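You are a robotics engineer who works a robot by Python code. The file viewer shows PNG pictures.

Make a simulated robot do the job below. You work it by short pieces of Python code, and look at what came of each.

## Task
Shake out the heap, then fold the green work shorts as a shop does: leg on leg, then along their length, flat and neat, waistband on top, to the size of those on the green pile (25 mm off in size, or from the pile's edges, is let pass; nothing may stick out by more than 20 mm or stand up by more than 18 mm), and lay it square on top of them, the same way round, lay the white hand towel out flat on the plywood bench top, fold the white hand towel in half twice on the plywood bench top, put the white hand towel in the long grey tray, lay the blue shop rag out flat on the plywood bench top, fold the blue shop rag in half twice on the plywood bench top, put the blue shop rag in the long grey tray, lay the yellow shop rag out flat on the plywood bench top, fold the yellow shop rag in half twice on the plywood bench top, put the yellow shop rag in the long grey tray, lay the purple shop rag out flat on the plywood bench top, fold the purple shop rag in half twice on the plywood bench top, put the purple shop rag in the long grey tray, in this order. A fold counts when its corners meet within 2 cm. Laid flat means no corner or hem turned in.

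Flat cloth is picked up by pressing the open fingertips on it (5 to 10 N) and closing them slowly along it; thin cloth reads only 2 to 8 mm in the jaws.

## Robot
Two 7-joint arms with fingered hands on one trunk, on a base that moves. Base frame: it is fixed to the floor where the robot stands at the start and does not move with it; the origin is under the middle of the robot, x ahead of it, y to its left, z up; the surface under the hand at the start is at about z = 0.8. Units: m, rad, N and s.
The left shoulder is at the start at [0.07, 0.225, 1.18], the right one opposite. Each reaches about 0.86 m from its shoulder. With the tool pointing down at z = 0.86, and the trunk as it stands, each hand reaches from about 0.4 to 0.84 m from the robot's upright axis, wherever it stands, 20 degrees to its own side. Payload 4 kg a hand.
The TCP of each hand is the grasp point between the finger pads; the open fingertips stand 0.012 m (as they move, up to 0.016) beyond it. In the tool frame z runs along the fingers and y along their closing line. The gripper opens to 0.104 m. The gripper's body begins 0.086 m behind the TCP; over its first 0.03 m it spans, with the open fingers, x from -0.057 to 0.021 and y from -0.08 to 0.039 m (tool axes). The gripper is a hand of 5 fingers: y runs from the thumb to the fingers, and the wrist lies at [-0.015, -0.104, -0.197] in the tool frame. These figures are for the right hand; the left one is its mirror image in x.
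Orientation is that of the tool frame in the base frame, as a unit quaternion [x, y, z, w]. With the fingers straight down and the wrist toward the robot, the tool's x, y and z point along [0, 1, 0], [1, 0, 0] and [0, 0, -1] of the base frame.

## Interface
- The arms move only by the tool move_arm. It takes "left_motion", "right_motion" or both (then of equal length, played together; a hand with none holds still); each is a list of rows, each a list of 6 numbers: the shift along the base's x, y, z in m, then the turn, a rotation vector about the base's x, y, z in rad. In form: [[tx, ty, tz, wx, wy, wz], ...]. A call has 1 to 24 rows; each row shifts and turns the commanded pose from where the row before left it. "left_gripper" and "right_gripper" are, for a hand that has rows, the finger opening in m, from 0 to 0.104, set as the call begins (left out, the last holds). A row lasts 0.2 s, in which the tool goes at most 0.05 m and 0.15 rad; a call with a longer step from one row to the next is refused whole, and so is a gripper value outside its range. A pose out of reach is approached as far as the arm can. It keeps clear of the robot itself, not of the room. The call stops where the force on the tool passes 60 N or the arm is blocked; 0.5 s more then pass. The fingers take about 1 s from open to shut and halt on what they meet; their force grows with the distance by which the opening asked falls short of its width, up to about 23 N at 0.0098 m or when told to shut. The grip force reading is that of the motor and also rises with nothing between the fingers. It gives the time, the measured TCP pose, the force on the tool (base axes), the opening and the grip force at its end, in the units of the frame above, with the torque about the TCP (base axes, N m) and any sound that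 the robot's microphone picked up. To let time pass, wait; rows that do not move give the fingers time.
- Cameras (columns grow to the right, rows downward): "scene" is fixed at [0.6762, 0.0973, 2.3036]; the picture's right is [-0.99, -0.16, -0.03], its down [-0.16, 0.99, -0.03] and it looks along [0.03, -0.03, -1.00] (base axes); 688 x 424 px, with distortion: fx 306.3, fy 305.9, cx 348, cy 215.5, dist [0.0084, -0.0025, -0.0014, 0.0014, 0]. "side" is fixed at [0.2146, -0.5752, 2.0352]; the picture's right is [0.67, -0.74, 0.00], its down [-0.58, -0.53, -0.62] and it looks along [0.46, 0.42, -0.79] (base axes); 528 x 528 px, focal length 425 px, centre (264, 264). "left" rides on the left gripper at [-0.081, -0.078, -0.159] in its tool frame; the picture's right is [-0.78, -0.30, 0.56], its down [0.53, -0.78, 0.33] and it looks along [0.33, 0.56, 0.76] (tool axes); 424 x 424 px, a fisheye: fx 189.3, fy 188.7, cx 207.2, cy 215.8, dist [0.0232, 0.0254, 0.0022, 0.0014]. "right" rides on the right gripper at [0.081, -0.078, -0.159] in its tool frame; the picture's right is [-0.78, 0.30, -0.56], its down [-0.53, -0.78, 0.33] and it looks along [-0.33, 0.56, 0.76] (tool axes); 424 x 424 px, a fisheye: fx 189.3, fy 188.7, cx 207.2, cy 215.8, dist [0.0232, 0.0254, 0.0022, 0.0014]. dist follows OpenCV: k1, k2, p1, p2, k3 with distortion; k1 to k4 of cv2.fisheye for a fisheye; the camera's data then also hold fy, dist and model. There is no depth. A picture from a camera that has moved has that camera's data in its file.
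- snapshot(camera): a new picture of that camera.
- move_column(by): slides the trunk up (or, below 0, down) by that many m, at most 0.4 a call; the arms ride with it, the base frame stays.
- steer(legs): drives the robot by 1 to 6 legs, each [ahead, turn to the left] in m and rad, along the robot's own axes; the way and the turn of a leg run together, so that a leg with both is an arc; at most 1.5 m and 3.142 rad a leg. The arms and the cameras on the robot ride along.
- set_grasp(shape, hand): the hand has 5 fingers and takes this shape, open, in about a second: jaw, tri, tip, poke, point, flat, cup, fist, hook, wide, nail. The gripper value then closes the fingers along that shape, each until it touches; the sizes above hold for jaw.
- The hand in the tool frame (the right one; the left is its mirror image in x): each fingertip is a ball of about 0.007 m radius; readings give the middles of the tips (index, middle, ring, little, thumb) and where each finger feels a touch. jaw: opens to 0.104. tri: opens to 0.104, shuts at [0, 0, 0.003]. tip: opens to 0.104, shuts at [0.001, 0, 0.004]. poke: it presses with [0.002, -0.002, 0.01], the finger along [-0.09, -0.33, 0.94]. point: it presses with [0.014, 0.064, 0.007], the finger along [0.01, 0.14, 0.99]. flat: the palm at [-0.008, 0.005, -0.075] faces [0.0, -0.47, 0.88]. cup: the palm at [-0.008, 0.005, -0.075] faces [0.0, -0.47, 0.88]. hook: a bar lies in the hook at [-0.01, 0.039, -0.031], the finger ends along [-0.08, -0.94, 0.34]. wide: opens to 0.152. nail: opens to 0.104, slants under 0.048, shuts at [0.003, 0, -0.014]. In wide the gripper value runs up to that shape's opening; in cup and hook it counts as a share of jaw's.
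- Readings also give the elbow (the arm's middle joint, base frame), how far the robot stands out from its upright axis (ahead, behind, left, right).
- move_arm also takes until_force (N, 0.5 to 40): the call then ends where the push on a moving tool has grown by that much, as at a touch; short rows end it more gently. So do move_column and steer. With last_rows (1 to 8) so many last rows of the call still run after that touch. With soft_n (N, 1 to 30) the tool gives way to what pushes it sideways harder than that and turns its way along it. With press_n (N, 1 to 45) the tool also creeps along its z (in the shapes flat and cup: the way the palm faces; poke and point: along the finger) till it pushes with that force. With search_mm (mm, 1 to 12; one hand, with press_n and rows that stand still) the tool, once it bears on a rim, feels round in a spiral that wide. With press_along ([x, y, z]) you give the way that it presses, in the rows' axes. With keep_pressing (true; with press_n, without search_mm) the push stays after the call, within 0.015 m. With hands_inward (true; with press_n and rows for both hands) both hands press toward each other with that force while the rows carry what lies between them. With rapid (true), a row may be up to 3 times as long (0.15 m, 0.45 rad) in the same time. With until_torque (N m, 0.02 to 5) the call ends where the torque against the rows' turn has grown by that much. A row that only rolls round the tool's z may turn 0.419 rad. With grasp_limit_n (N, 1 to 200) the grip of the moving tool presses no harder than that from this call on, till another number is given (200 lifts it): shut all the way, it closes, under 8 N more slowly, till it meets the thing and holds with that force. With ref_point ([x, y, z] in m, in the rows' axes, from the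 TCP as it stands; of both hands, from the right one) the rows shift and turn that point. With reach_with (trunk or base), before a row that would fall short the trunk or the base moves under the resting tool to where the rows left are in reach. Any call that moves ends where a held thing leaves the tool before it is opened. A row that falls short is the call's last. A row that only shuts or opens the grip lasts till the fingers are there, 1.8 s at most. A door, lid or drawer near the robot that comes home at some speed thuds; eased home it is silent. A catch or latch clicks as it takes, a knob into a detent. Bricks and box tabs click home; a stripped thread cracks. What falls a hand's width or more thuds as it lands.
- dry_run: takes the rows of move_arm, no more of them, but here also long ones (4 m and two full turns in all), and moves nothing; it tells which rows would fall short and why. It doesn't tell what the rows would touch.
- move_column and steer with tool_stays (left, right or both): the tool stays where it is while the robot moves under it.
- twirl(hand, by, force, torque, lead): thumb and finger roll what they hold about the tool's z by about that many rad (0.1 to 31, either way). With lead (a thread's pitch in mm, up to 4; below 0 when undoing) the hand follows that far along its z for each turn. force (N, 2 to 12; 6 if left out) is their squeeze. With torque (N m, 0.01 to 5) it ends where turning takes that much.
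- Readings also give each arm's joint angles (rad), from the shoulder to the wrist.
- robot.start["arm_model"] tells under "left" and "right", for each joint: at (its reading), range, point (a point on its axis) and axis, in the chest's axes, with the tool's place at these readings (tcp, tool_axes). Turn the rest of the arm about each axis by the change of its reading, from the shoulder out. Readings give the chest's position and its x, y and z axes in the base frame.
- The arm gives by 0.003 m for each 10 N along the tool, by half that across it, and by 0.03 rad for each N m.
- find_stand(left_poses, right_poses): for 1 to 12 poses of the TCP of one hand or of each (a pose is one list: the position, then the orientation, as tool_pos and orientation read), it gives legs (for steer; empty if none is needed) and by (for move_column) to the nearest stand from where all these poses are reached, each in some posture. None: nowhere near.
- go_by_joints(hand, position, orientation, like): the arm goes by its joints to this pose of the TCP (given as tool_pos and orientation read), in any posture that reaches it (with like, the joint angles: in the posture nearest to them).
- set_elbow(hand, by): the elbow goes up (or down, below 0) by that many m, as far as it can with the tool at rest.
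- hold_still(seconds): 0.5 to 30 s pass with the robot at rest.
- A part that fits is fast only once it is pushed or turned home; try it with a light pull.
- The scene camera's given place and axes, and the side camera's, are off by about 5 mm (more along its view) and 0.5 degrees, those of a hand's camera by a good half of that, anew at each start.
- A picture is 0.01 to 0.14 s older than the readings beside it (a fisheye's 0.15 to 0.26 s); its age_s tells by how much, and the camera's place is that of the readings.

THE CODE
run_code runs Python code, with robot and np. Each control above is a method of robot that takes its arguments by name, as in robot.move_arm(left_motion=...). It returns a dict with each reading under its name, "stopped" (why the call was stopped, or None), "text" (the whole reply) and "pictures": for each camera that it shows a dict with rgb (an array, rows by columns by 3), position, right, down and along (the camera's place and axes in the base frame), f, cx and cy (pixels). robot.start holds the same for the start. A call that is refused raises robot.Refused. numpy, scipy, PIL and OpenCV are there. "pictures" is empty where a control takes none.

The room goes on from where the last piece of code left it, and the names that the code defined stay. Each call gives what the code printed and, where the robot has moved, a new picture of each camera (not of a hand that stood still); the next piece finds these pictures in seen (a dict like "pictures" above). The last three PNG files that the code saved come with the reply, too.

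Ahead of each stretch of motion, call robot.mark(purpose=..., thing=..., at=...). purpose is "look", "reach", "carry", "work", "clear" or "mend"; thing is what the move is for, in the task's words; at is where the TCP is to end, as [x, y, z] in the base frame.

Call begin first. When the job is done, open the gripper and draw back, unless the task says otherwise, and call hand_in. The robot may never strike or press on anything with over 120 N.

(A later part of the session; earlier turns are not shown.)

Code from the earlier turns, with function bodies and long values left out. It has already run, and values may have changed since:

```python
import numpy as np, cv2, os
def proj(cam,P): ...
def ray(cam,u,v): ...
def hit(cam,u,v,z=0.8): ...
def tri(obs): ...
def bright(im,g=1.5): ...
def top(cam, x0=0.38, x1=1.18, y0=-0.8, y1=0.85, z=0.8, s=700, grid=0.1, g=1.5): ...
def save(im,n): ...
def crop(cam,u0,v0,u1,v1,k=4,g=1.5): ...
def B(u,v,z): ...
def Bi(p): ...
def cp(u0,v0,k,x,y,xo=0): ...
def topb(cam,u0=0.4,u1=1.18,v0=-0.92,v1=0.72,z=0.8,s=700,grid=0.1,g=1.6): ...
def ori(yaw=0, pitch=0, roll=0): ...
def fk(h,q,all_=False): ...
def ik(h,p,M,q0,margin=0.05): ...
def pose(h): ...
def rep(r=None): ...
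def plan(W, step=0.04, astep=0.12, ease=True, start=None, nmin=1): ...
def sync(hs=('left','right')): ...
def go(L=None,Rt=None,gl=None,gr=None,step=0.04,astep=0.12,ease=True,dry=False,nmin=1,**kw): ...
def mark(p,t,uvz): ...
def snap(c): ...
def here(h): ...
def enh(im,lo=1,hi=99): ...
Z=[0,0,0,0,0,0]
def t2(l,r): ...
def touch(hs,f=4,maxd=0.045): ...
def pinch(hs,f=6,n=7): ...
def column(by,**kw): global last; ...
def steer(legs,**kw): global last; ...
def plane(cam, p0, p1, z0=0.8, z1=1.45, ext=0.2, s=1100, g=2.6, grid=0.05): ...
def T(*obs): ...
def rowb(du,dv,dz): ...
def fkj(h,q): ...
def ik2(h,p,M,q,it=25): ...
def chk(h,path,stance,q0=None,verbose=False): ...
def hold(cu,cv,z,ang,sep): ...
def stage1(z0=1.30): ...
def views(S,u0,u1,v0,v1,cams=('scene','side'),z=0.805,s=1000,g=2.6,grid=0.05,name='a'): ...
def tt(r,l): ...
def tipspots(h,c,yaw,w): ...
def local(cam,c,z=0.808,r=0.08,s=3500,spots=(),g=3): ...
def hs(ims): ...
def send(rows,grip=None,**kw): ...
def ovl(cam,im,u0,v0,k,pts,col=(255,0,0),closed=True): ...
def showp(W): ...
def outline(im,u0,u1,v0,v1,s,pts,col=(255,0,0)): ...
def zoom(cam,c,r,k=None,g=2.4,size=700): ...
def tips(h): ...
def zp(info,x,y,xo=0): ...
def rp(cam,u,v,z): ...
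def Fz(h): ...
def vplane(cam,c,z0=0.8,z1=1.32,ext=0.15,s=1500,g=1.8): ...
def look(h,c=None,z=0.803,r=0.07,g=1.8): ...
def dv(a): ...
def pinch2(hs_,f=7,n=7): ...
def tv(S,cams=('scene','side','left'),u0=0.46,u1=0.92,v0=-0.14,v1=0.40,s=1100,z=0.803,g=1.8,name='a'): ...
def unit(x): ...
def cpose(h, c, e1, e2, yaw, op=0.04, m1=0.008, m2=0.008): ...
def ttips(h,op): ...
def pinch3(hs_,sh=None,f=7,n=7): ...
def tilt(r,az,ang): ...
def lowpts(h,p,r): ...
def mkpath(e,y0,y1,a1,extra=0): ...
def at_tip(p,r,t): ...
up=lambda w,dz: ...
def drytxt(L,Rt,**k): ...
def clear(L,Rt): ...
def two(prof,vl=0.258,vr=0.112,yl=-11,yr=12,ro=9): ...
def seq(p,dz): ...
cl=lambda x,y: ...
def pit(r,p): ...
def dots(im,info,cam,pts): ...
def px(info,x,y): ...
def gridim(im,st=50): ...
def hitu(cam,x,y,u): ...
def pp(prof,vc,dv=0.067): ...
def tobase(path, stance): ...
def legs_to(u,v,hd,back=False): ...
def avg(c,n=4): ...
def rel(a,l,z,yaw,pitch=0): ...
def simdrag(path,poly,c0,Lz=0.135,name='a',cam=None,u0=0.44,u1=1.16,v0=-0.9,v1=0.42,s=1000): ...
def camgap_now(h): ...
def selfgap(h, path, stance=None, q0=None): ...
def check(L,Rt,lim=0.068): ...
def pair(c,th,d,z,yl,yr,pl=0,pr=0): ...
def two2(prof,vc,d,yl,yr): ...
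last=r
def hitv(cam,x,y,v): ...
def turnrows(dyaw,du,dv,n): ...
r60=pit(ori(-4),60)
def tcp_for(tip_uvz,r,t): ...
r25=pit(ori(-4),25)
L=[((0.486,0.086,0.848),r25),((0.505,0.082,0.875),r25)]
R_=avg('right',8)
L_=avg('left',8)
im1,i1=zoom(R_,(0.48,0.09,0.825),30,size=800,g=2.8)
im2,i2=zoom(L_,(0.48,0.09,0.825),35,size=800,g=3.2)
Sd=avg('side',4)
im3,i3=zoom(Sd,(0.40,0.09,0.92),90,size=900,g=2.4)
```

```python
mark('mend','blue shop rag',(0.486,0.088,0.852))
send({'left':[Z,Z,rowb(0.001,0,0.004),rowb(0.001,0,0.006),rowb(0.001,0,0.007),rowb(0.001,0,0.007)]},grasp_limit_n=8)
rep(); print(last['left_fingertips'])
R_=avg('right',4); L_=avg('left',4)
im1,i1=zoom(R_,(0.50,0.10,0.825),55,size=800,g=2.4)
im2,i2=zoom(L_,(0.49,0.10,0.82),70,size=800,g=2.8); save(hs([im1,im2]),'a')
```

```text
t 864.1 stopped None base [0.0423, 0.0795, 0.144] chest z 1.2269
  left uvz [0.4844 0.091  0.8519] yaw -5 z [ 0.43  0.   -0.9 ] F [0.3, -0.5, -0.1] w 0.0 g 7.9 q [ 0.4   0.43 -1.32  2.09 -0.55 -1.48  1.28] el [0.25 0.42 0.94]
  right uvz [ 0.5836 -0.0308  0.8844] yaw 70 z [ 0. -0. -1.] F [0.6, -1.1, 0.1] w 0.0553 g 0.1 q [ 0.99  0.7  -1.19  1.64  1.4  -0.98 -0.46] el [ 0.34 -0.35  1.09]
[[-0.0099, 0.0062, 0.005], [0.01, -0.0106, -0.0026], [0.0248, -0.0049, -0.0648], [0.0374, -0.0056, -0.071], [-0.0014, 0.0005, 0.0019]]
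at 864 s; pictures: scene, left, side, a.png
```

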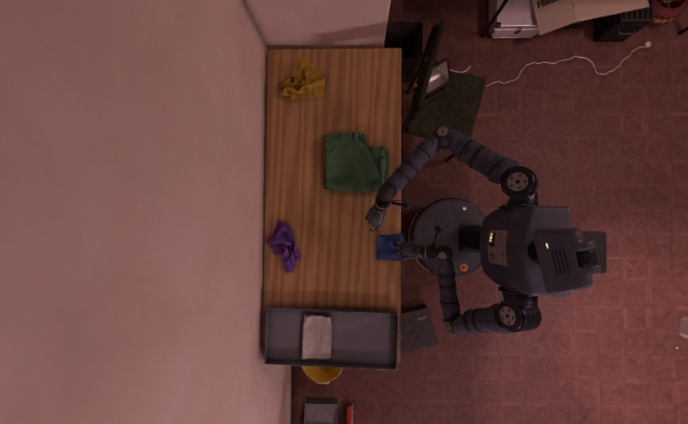

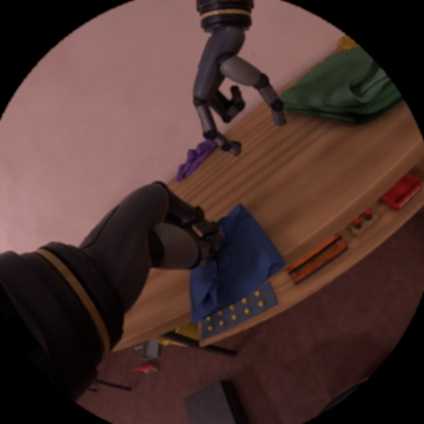

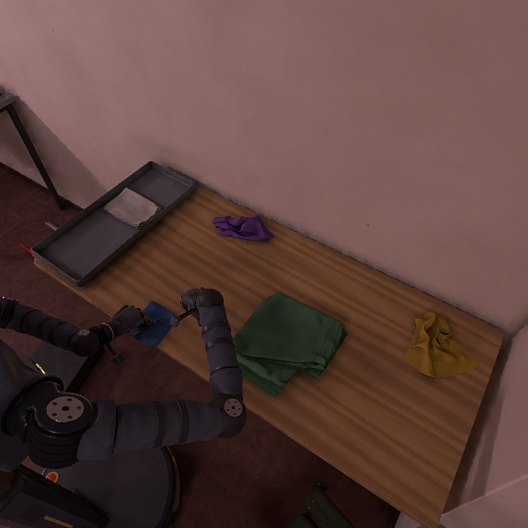

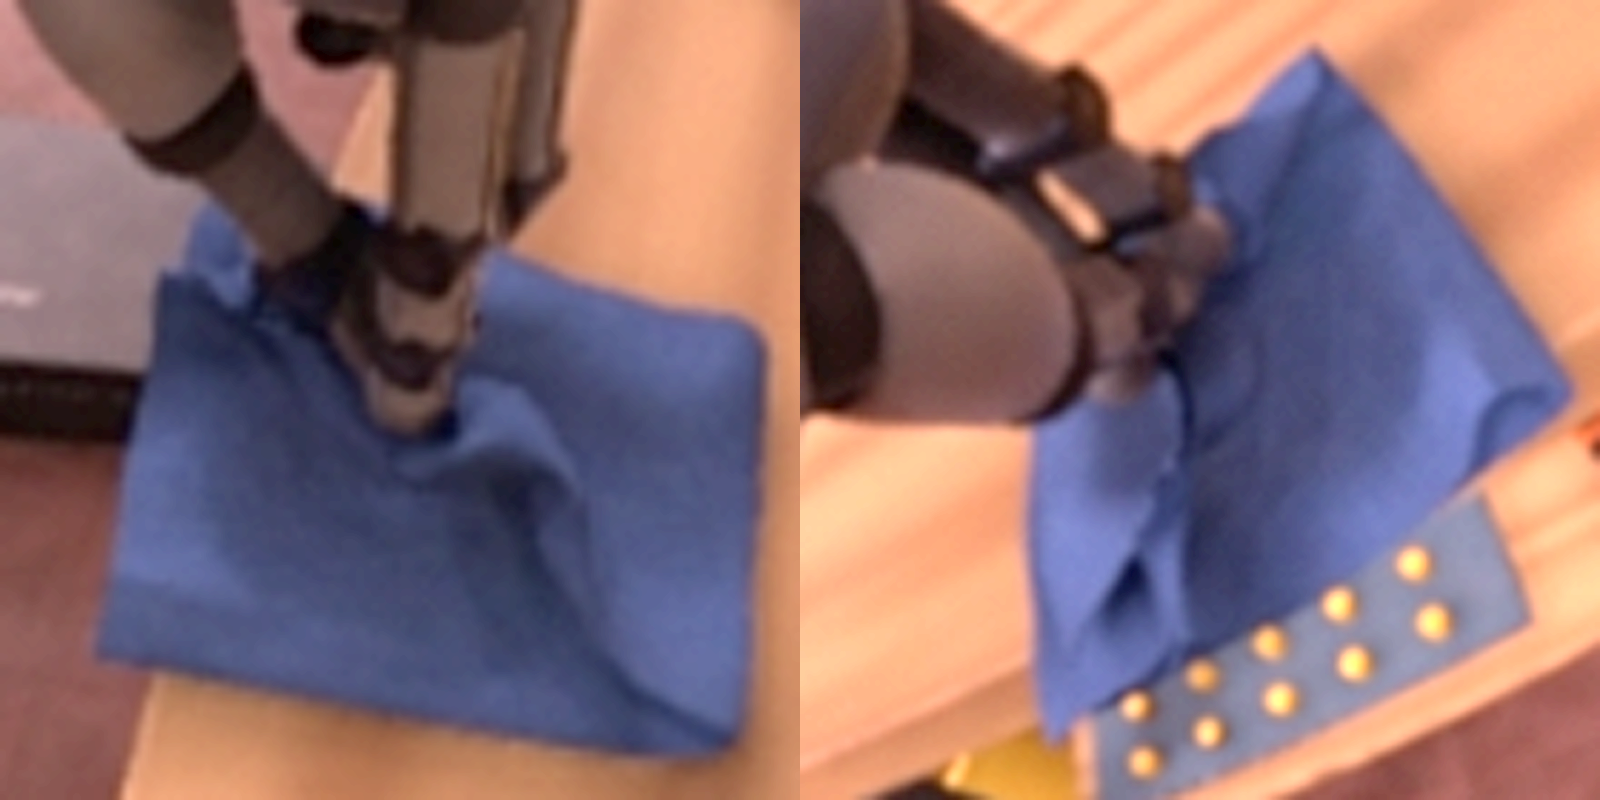

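```python
L=[((0.497,0.090,0.875),pit(ori(-4),30)),((0.515,0.088,0.895),pit(ori(-4),35))]
if check(L,None): go(L,None,step=0.010)
rep(); print(last['left_fingertips'])
R_=avg('right',4); L_=avg('left',4); Sd=avg('side',4)
im1,i1=zoom(R_,(0.52,0.10,0.84),70,size=700,g=2.4)
im2,i2=zoom(L_,(0.51,0.10,0.83),80,size=700,g=2.8)
im3,i3=zoom(Sd,(0.52,0.10,0.84),36,size=700,g=2.4); save(hs([im1,im2]),'a'); save(im3,'b')
```

```text
every row is in reach | left cam/forearm [0.107, 0.107] | hands 0.085
t 865.9 stopped None base [0.0423, 0.0795, 0.144] chest z 1.2268
  left uvz [0.5148 0.0877 0.8941] yaw -5 z [ 0.58  0.   -0.82] F [-0.7, 0.4, 0.5] w 0.0 g 7.6 q [ 0.46  0.42 -1.33  2.09 -0.68 -1.46  1.29] el [0.26 0.42 0.95]
  right uvz [ 0.5837 -0.0307  0.8844] yaw 70 z [ 0. -0. -1.] F [-0.6, 0.8, 0.2] w 0.0553 g 0.1 q [ 0.99  0.7  -1.19  1.64  1.4  -0.98 -0.46] el [ 0.34 -0.35  1.09]
[[-0.0099, 0.0062, 0.005], [0.01, -0.0106, -0.0026], [0.0248, -0.0049, -0.0648], [0.0374, -0.0056, -0.071], [-0.0014, 0.0005, 0.0019]]
at 866 s; pictures: scene, left, side, a.png, b.png
```

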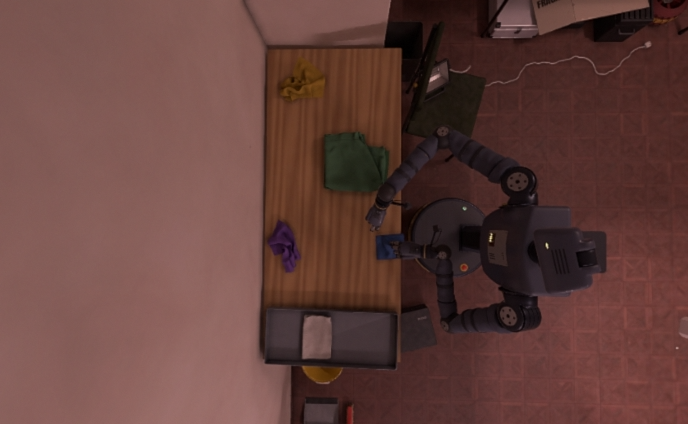

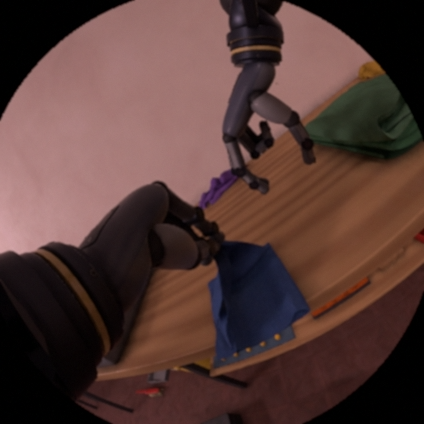

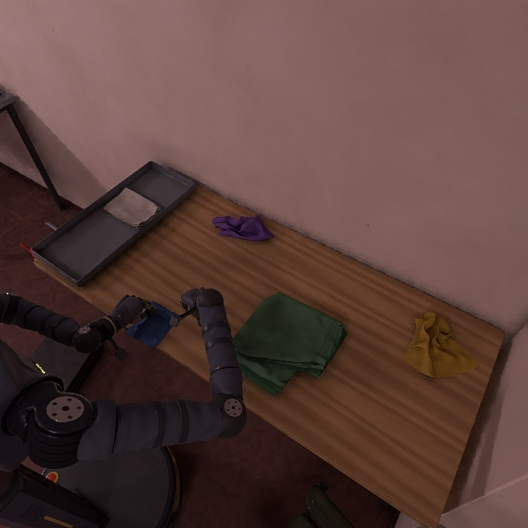

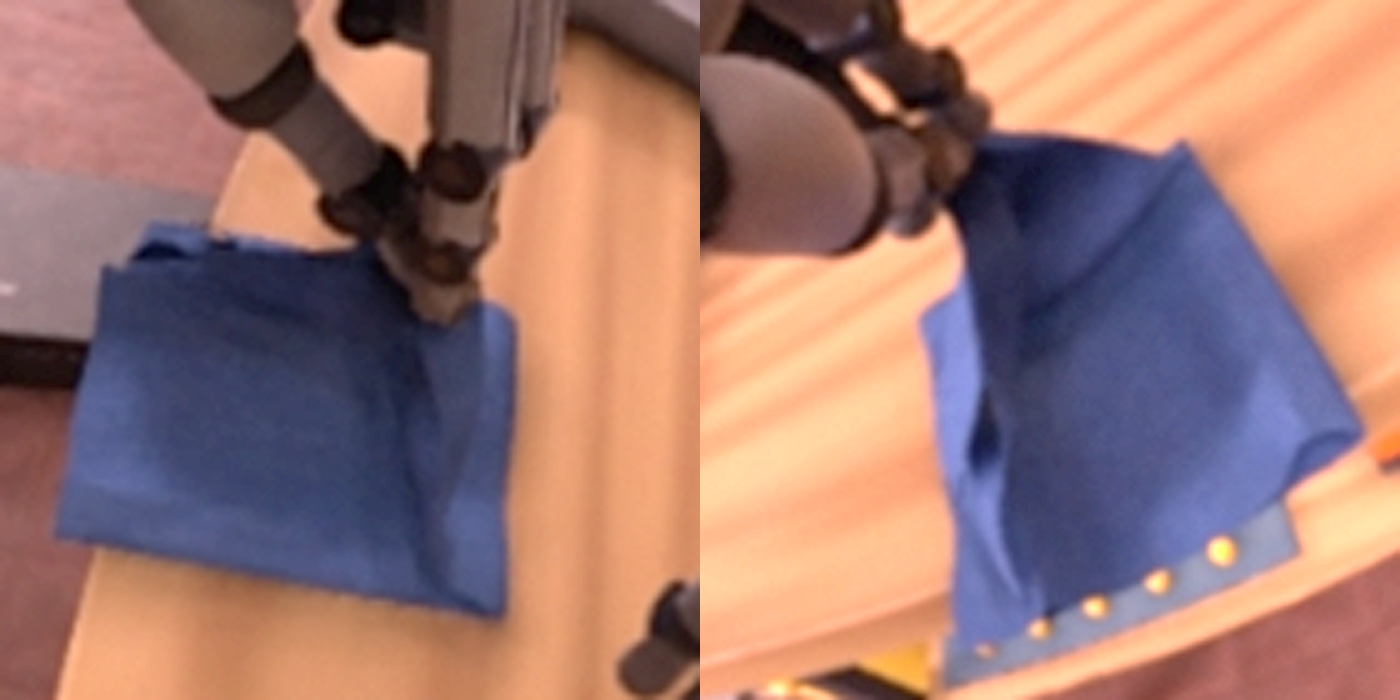

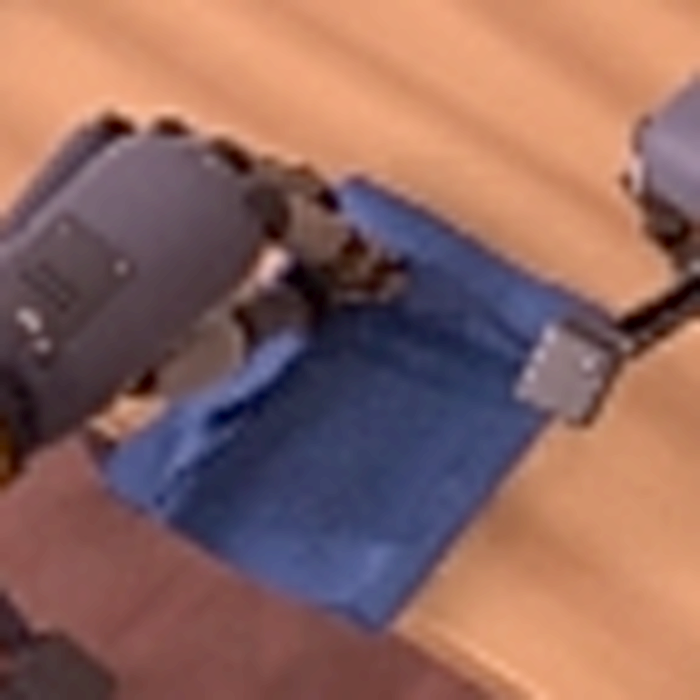

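```python
R_=avg('right',10); L_=avg('left',10); Sc=avg('scene',6)
im1,i1=zoom(R_,(0.50,0.12,0.83),45,size=900,g=2.8)
im2,i2=zoom(L_,(0.50,0.12,0.83),60,size=900,g=3.2)
save(hs([im1,im2]),'a')
tv({'right':R_,'scene':Sc,'left':L_},cams=('right','scene','left'),u0=0.41,u1=0.63,v0=0.0,v1=0.22,s=2600,z=0.806,name='b',g=2.4)
```

```text
at 866 s; pictures: a.png, b.png
```

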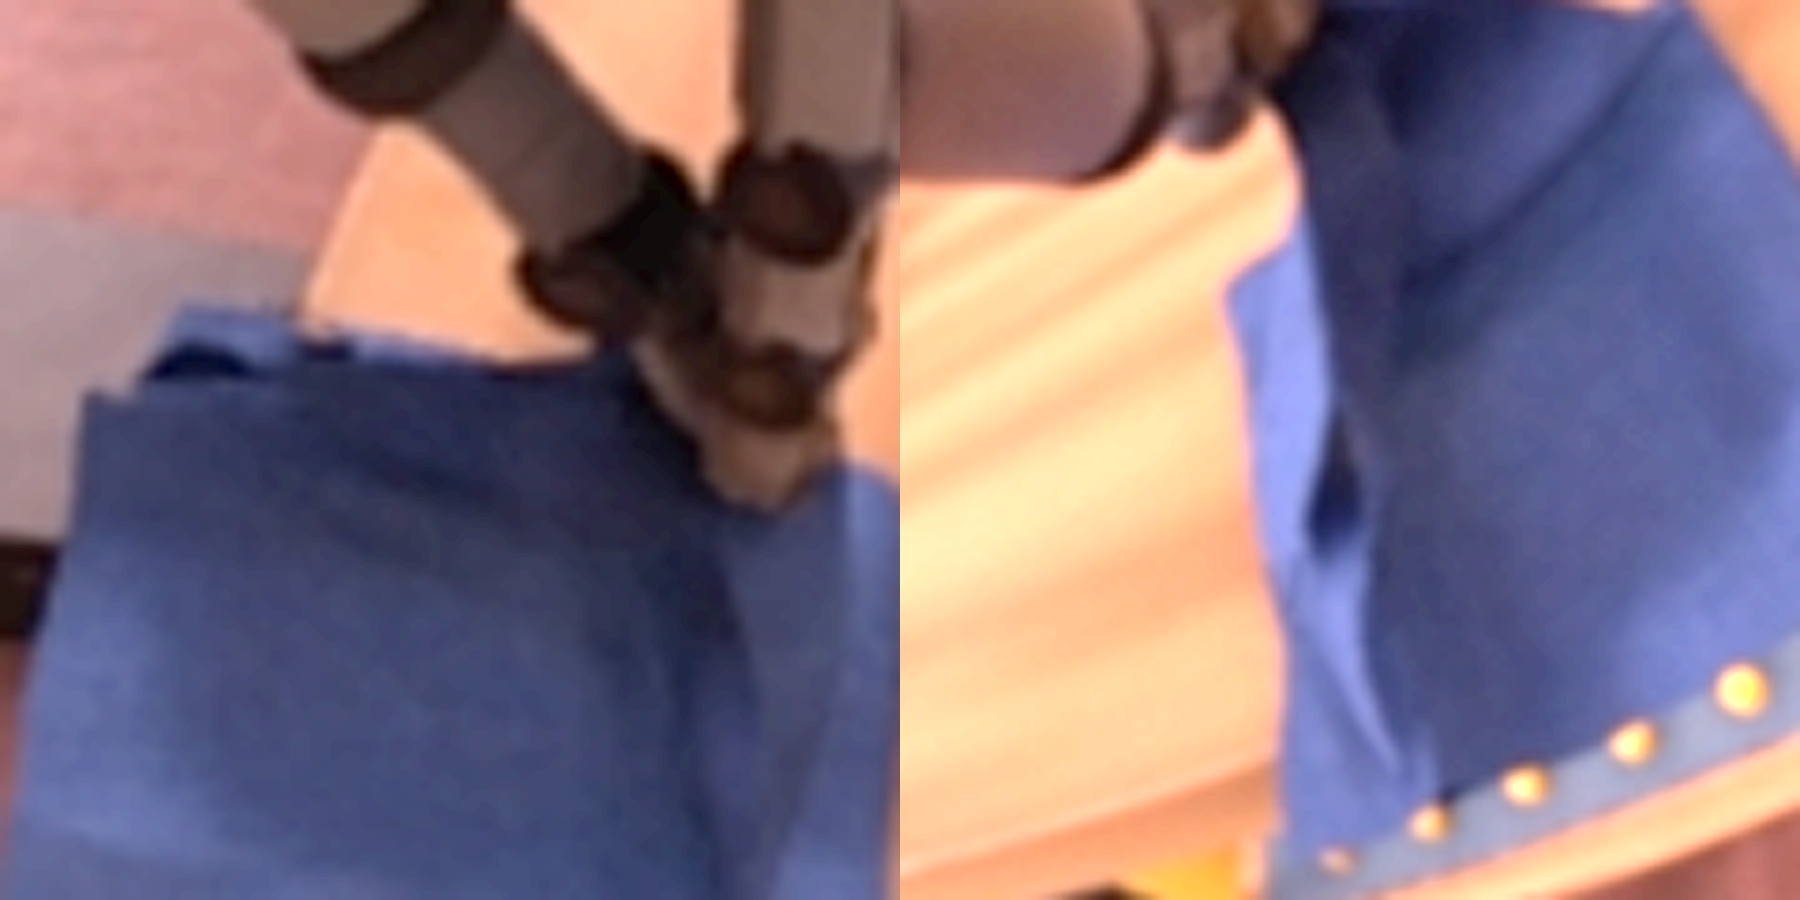

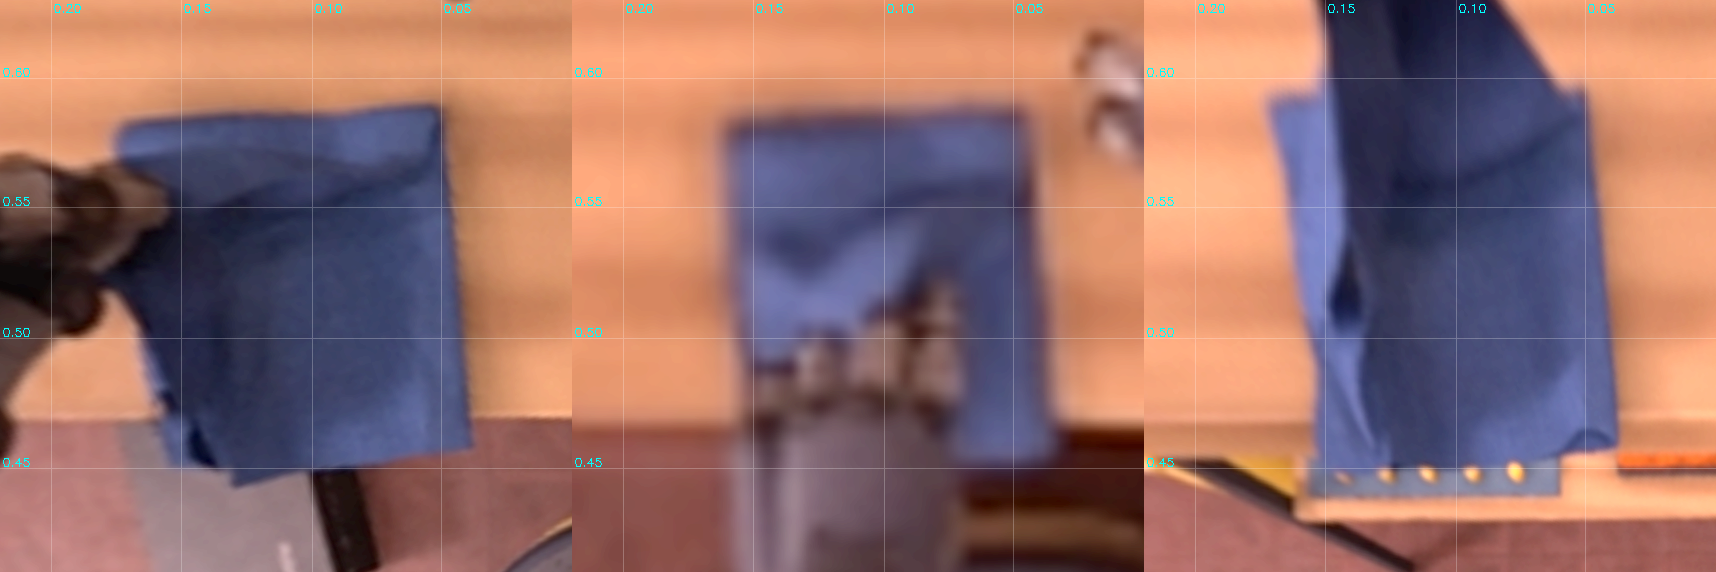

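```python
L=[((0.500,0.080,0.878),pit(ori(-4),40)),((0.484,0.066,0.856),pit(ori(-4),46)),((0.474,0.056,0.838),pit(ori(-4),50))]
if check(L,None): go(L,None,step=0.010)
rep(); print(last['left_fingertips'])
R_=avg('right',6); L_=avg('left',6); Sc=avg('scene',6)
im1,i1=zoom(R_,(0.50,0.09,0.82),60,size=800,g=2.6)
im2,i2=zoom(L_,(0.49,0.10,0.82),70,size=800,g=3.0)
save(hs([im1,im2]),'a')
tv({'right':R_,'scene':Sc},cams=('right','scene'),u0=0.41,u1=0.63,v0=0.0,v1=0.22,s=3000,z=0.808,name='b',g=2.4)
```

```text
every row is in reach | left cam/forearm [0.107, 0.107, 0.107] | hands 0.088
t 868.1 stopped None base [0.0423, 0.0795, 0.144] chest z 1.2267
  left uvz [0.473  0.0567 0.8376] yaw -7 z [ 0.77  0.   -0.64] F [0.5, -0.5, 0.2] w 0.0 g 7.5 q [ 0.34  0.33 -1.53  1.81 -1.18 -1.46  1.58] el [0.23 0.39 0.92]
  right uvz [ 0.5837 -0.0308  0.8844] yaw 70 z [ 0.  0. -1.] F [0.5, -0.2, -0.2] w 0.0553 g 0.0 q [ 0.99  0.7  -1.19  1.64  1.4  -0.98 -0.46] el [ 0.34 -0.35  1.09]
[[-0.0099, 0.0062, 0.005], [0.0096, -0.0107, -0.0019], [0.0248, -0.0049, -0.0648], [0.0374, -0.0056, -0.071], [-0.0014, 0.0005, 0.0019]]
at 868 s; pictures: scene, left, side, a.png, b.png
```

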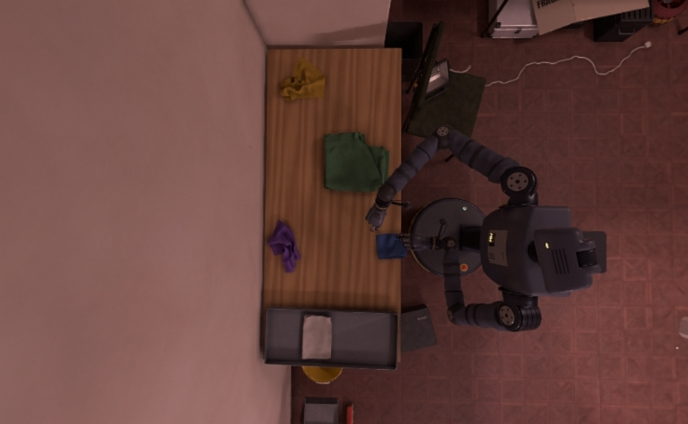

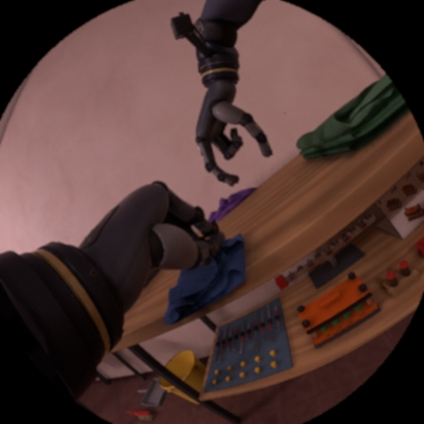

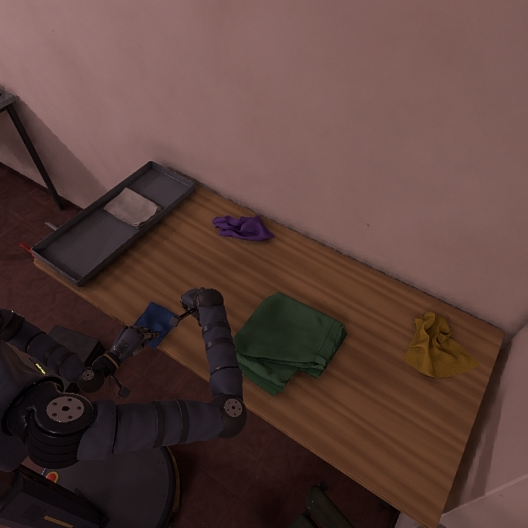

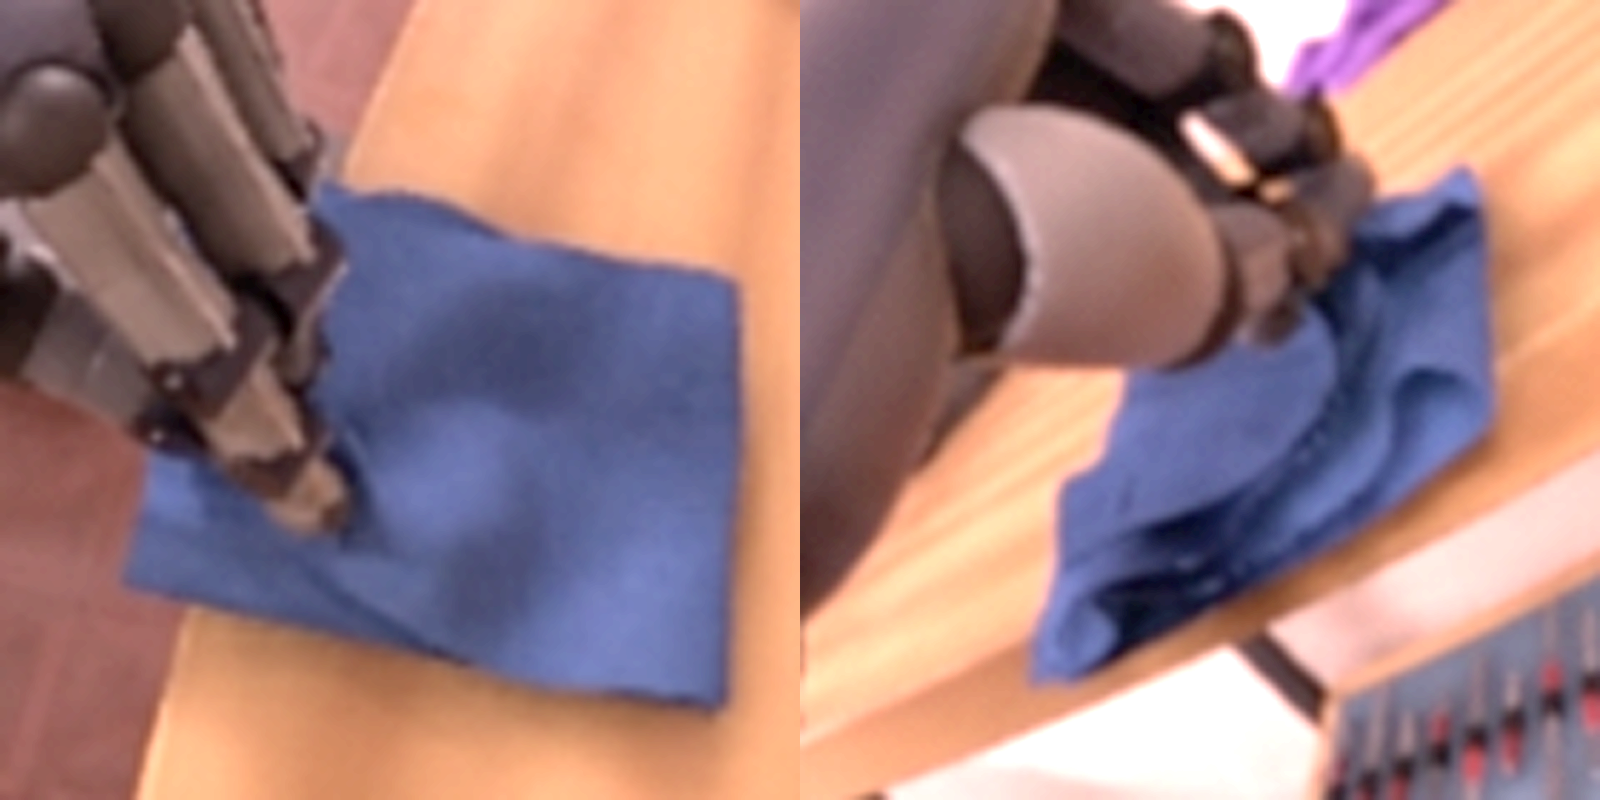

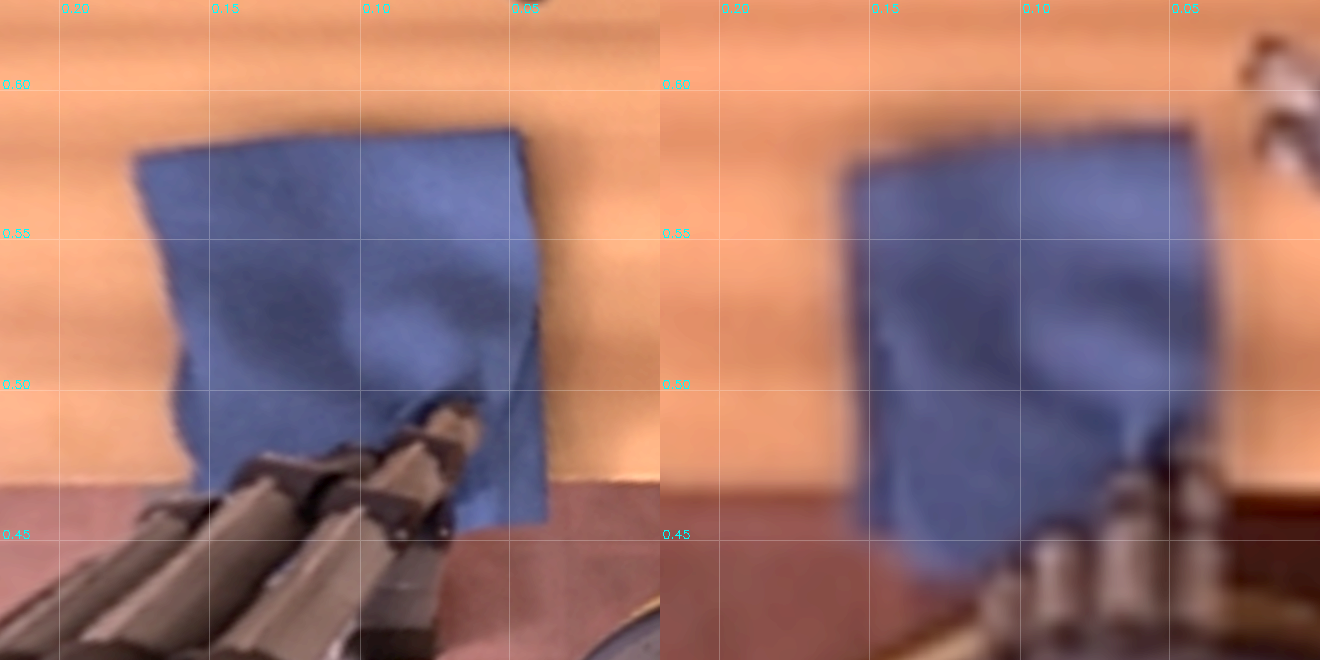

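```python
r55=pit(ori(-4),55)
go([((0.467,0.048,0.824),r55)],None,step=0.008)
go([((0.465,0.048,0.828),r55)],None,gl=0.024,nmin=3)
L=[((0.445,0.050,0.832),r55),((0.415,0.075,0.838),r60),((0.405,0.12,0.835),r60)]
if check(L,None): go(L,None,step=0.02)
rep(); print(last['left_fingertips'])
R_=avg('right',6); L_=avg('left',6); Sc=avg('scene',6)
im1,i1=zoom(R_,(0.50,0.09,0.82),60,size=800,g=2.6)
im2,i2=zoom(L_,(0.48,0.10,0.82),60,size=800,g=3.0)
save(hs([im1,im2]),'a')
tv({'right':R_,'scene':Sc},cams=('right','scene'),u0=0.41,u1=0.63,v0=0.0,v1=0.22,s=3000,z=0.808,name='b',g=2.4)
```

```text
every row is in reach | left cam/forearm [0.107, 0.107, 0.107] | hands 0.121
t 872.2 stopped None base [0.0423, 0.0795, 0.144] chest z 1.2273
  left uvz [0.404  0.1203 0.8347] yaw -9 z [ 0.87  0.   -0.5 ] F [-0.5, 0.1, 0.4] w 0.0259 g 0.0 q [ 0.23  0.51 -1.66  1.85 -1.5  -1.6   1.75] el [0.19 0.44 0.94]
  right uvz [ 0.5835 -0.0305  0.8844] yaw 70 z [ 0. -0. -1.] F [0.4, -0.2, 0.5] w 0.0553 g 0.0 q [ 0.98  0.7  -1.19  1.64  1.4  -0.98 -0.46] el [ 0.34 -0.35  1.09]
[[-0.0086, 0.0191, 0.0034], [0.0094, 0.0191, 0.0035], [0.0248, -0.0067, -0.0563], [0.0369, -0.0084, -0.0615], [0.0001, -0.0216, 0.0032]]
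at 872 s; pictures: scene, left, side, a.png, b.png
```

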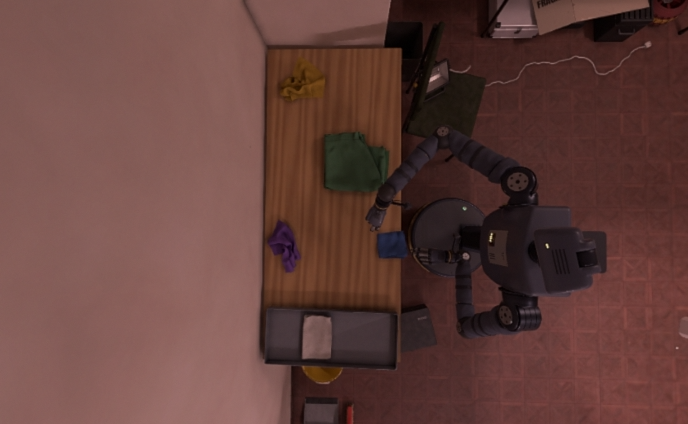

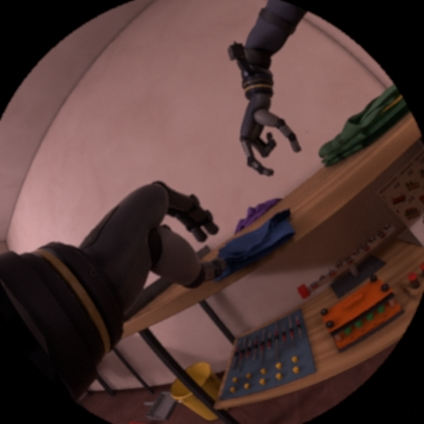

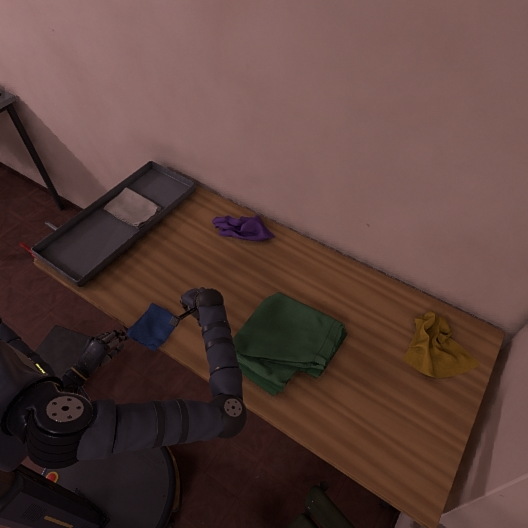

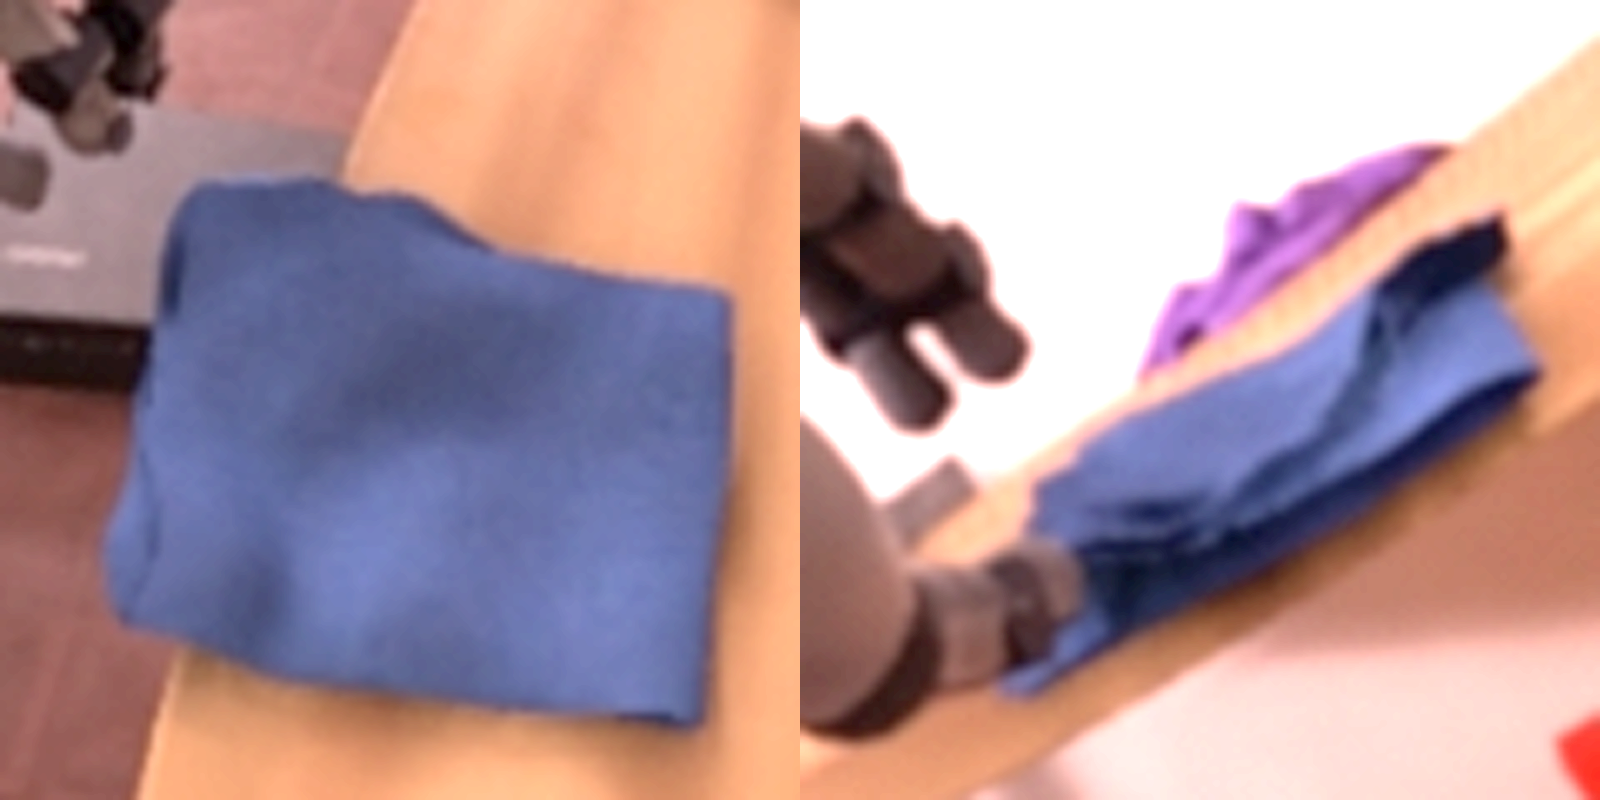

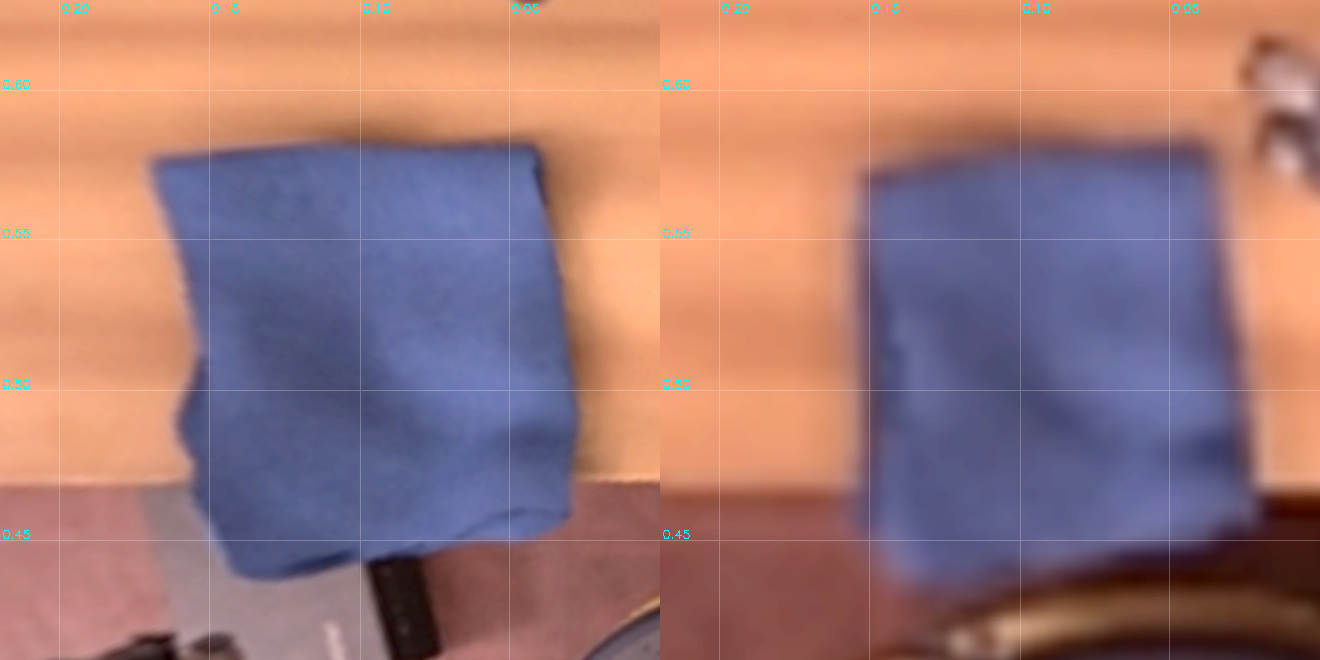

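```python
L=[((0.402,0.155,0.83),r60),((0.402,0.185,0.822),r60)]
if check(L,None): go(L,None,gl=0.04,step=0.025)
rep()
R_=avg('right',6); L_=avg('left',12); Sd=avg('side',6)
im1,i1=zoom(R_,(0.455,0.13,0.81),28,size=800,g=2.6)
im2,i2=zoom(L_,(0.455,0.125,0.81),34,size=1000,g=3.2)
im3,i3=zoom(Sd,(0.48,0.11,0.81),28,size=800,g=2.6)
save(hs([im1,im3]),'a'); save(im2,'b')
```

```text
every row is in reach | left cam/forearm [0.107, 0.107] | hands 0.206
t 873.3 stopped None base [0.0423, 0.0795, 0.144] chest z 1.2268
  left uvz [0.4015 0.1875 0.8225] yaw -9 z [ 0.87  0.   -0.5 ] F [0.6, 0.3, 0.4] w 0.0387 g 0.0 q [ 0.23  0.68 -1.68  1.88 -1.52 -1.6   1.89] el [0.18 0.49 0.96]
  right uvz [ 0.5837 -0.0307  0.8844] yaw 70 z [ 0. -0. -1.] F [0.1, 0.0, 0.7] w 0.0553 g 0.0 q [ 0.99  0.7  -1.19  1.64  1.4  -0.98 -0.46] el [ 0.34 -0.35  1.09]
at 873 s; pictures: scene, left, side, a.png, b.png
```

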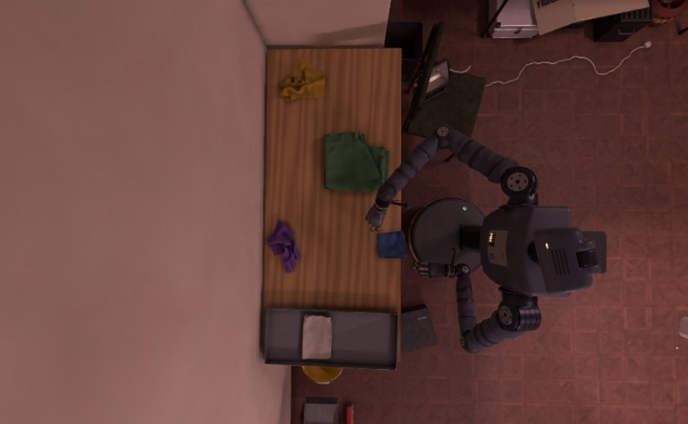

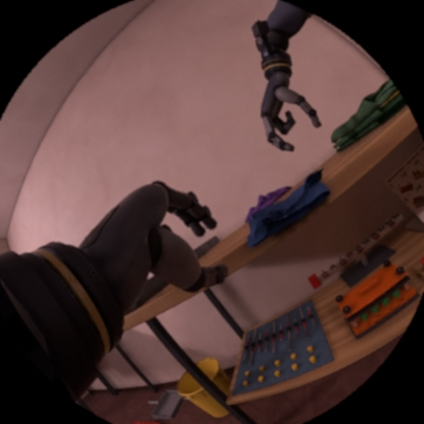

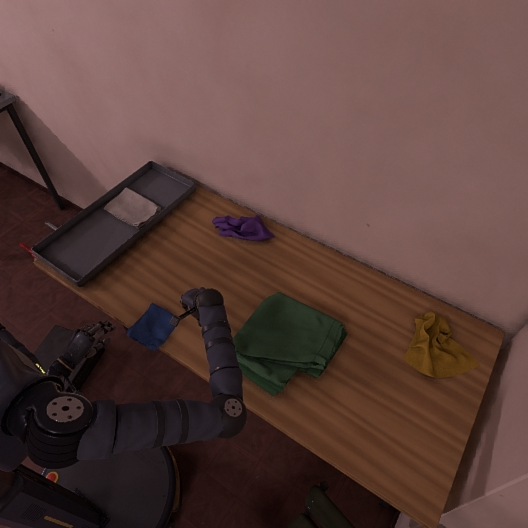

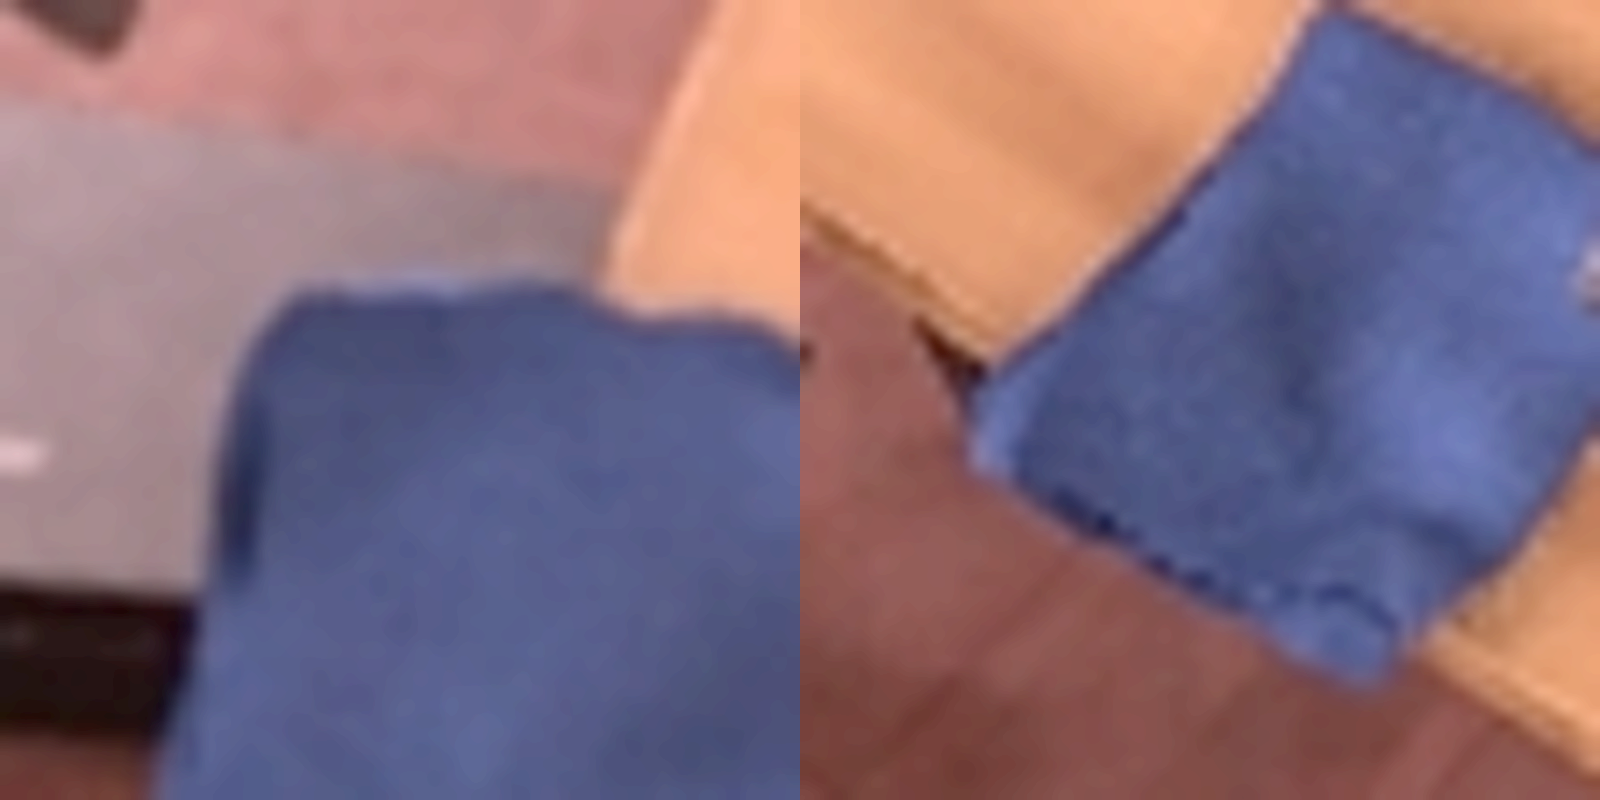

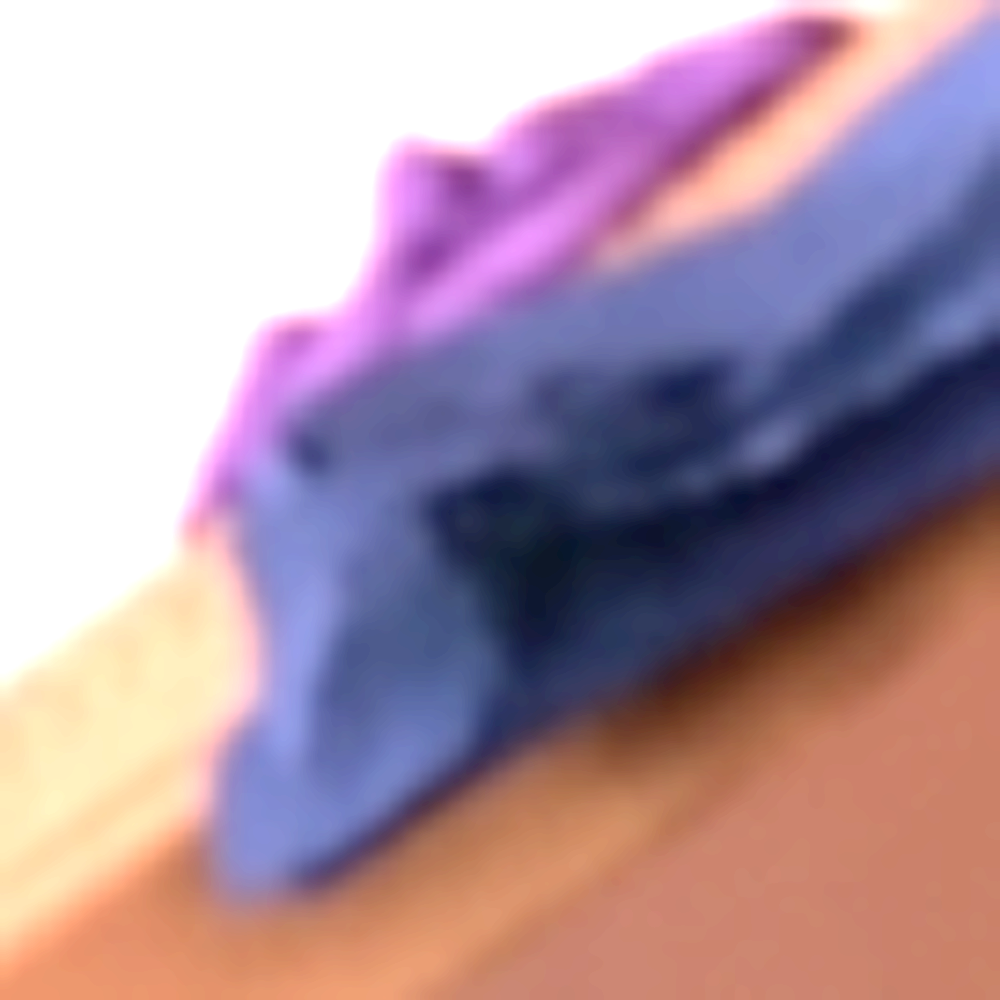

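```python
im2,i2=zoom(L_,(0.452,0.09,0.81),50,size=1200,g=3.2)
from PIL import Image, ImageDraw
I=Image.fromarray(im2); d=ImageDraw.Draw(I)
for v in (0.04,0.06,0.08,0.10,0.12,0.14):
    u=0.455-(v-0.04)*0.18
    for z in (0.80,0.81,0.82,0.83):
        x,y=(np.array(proj(L_,B(u,v,z))).ravel()-np.array(i2[:2])+0.5)*i2[2]
        d.ellipse((x-3,y-3,x+3,y+3),fill=(255,255,0))
        if z==0.83: d.text((x-12,y-16),'%.2f'%v,fill=(255,255,0))
save(np.array(I),'a')
```

```text
at 873 s; pictures: a.png
```

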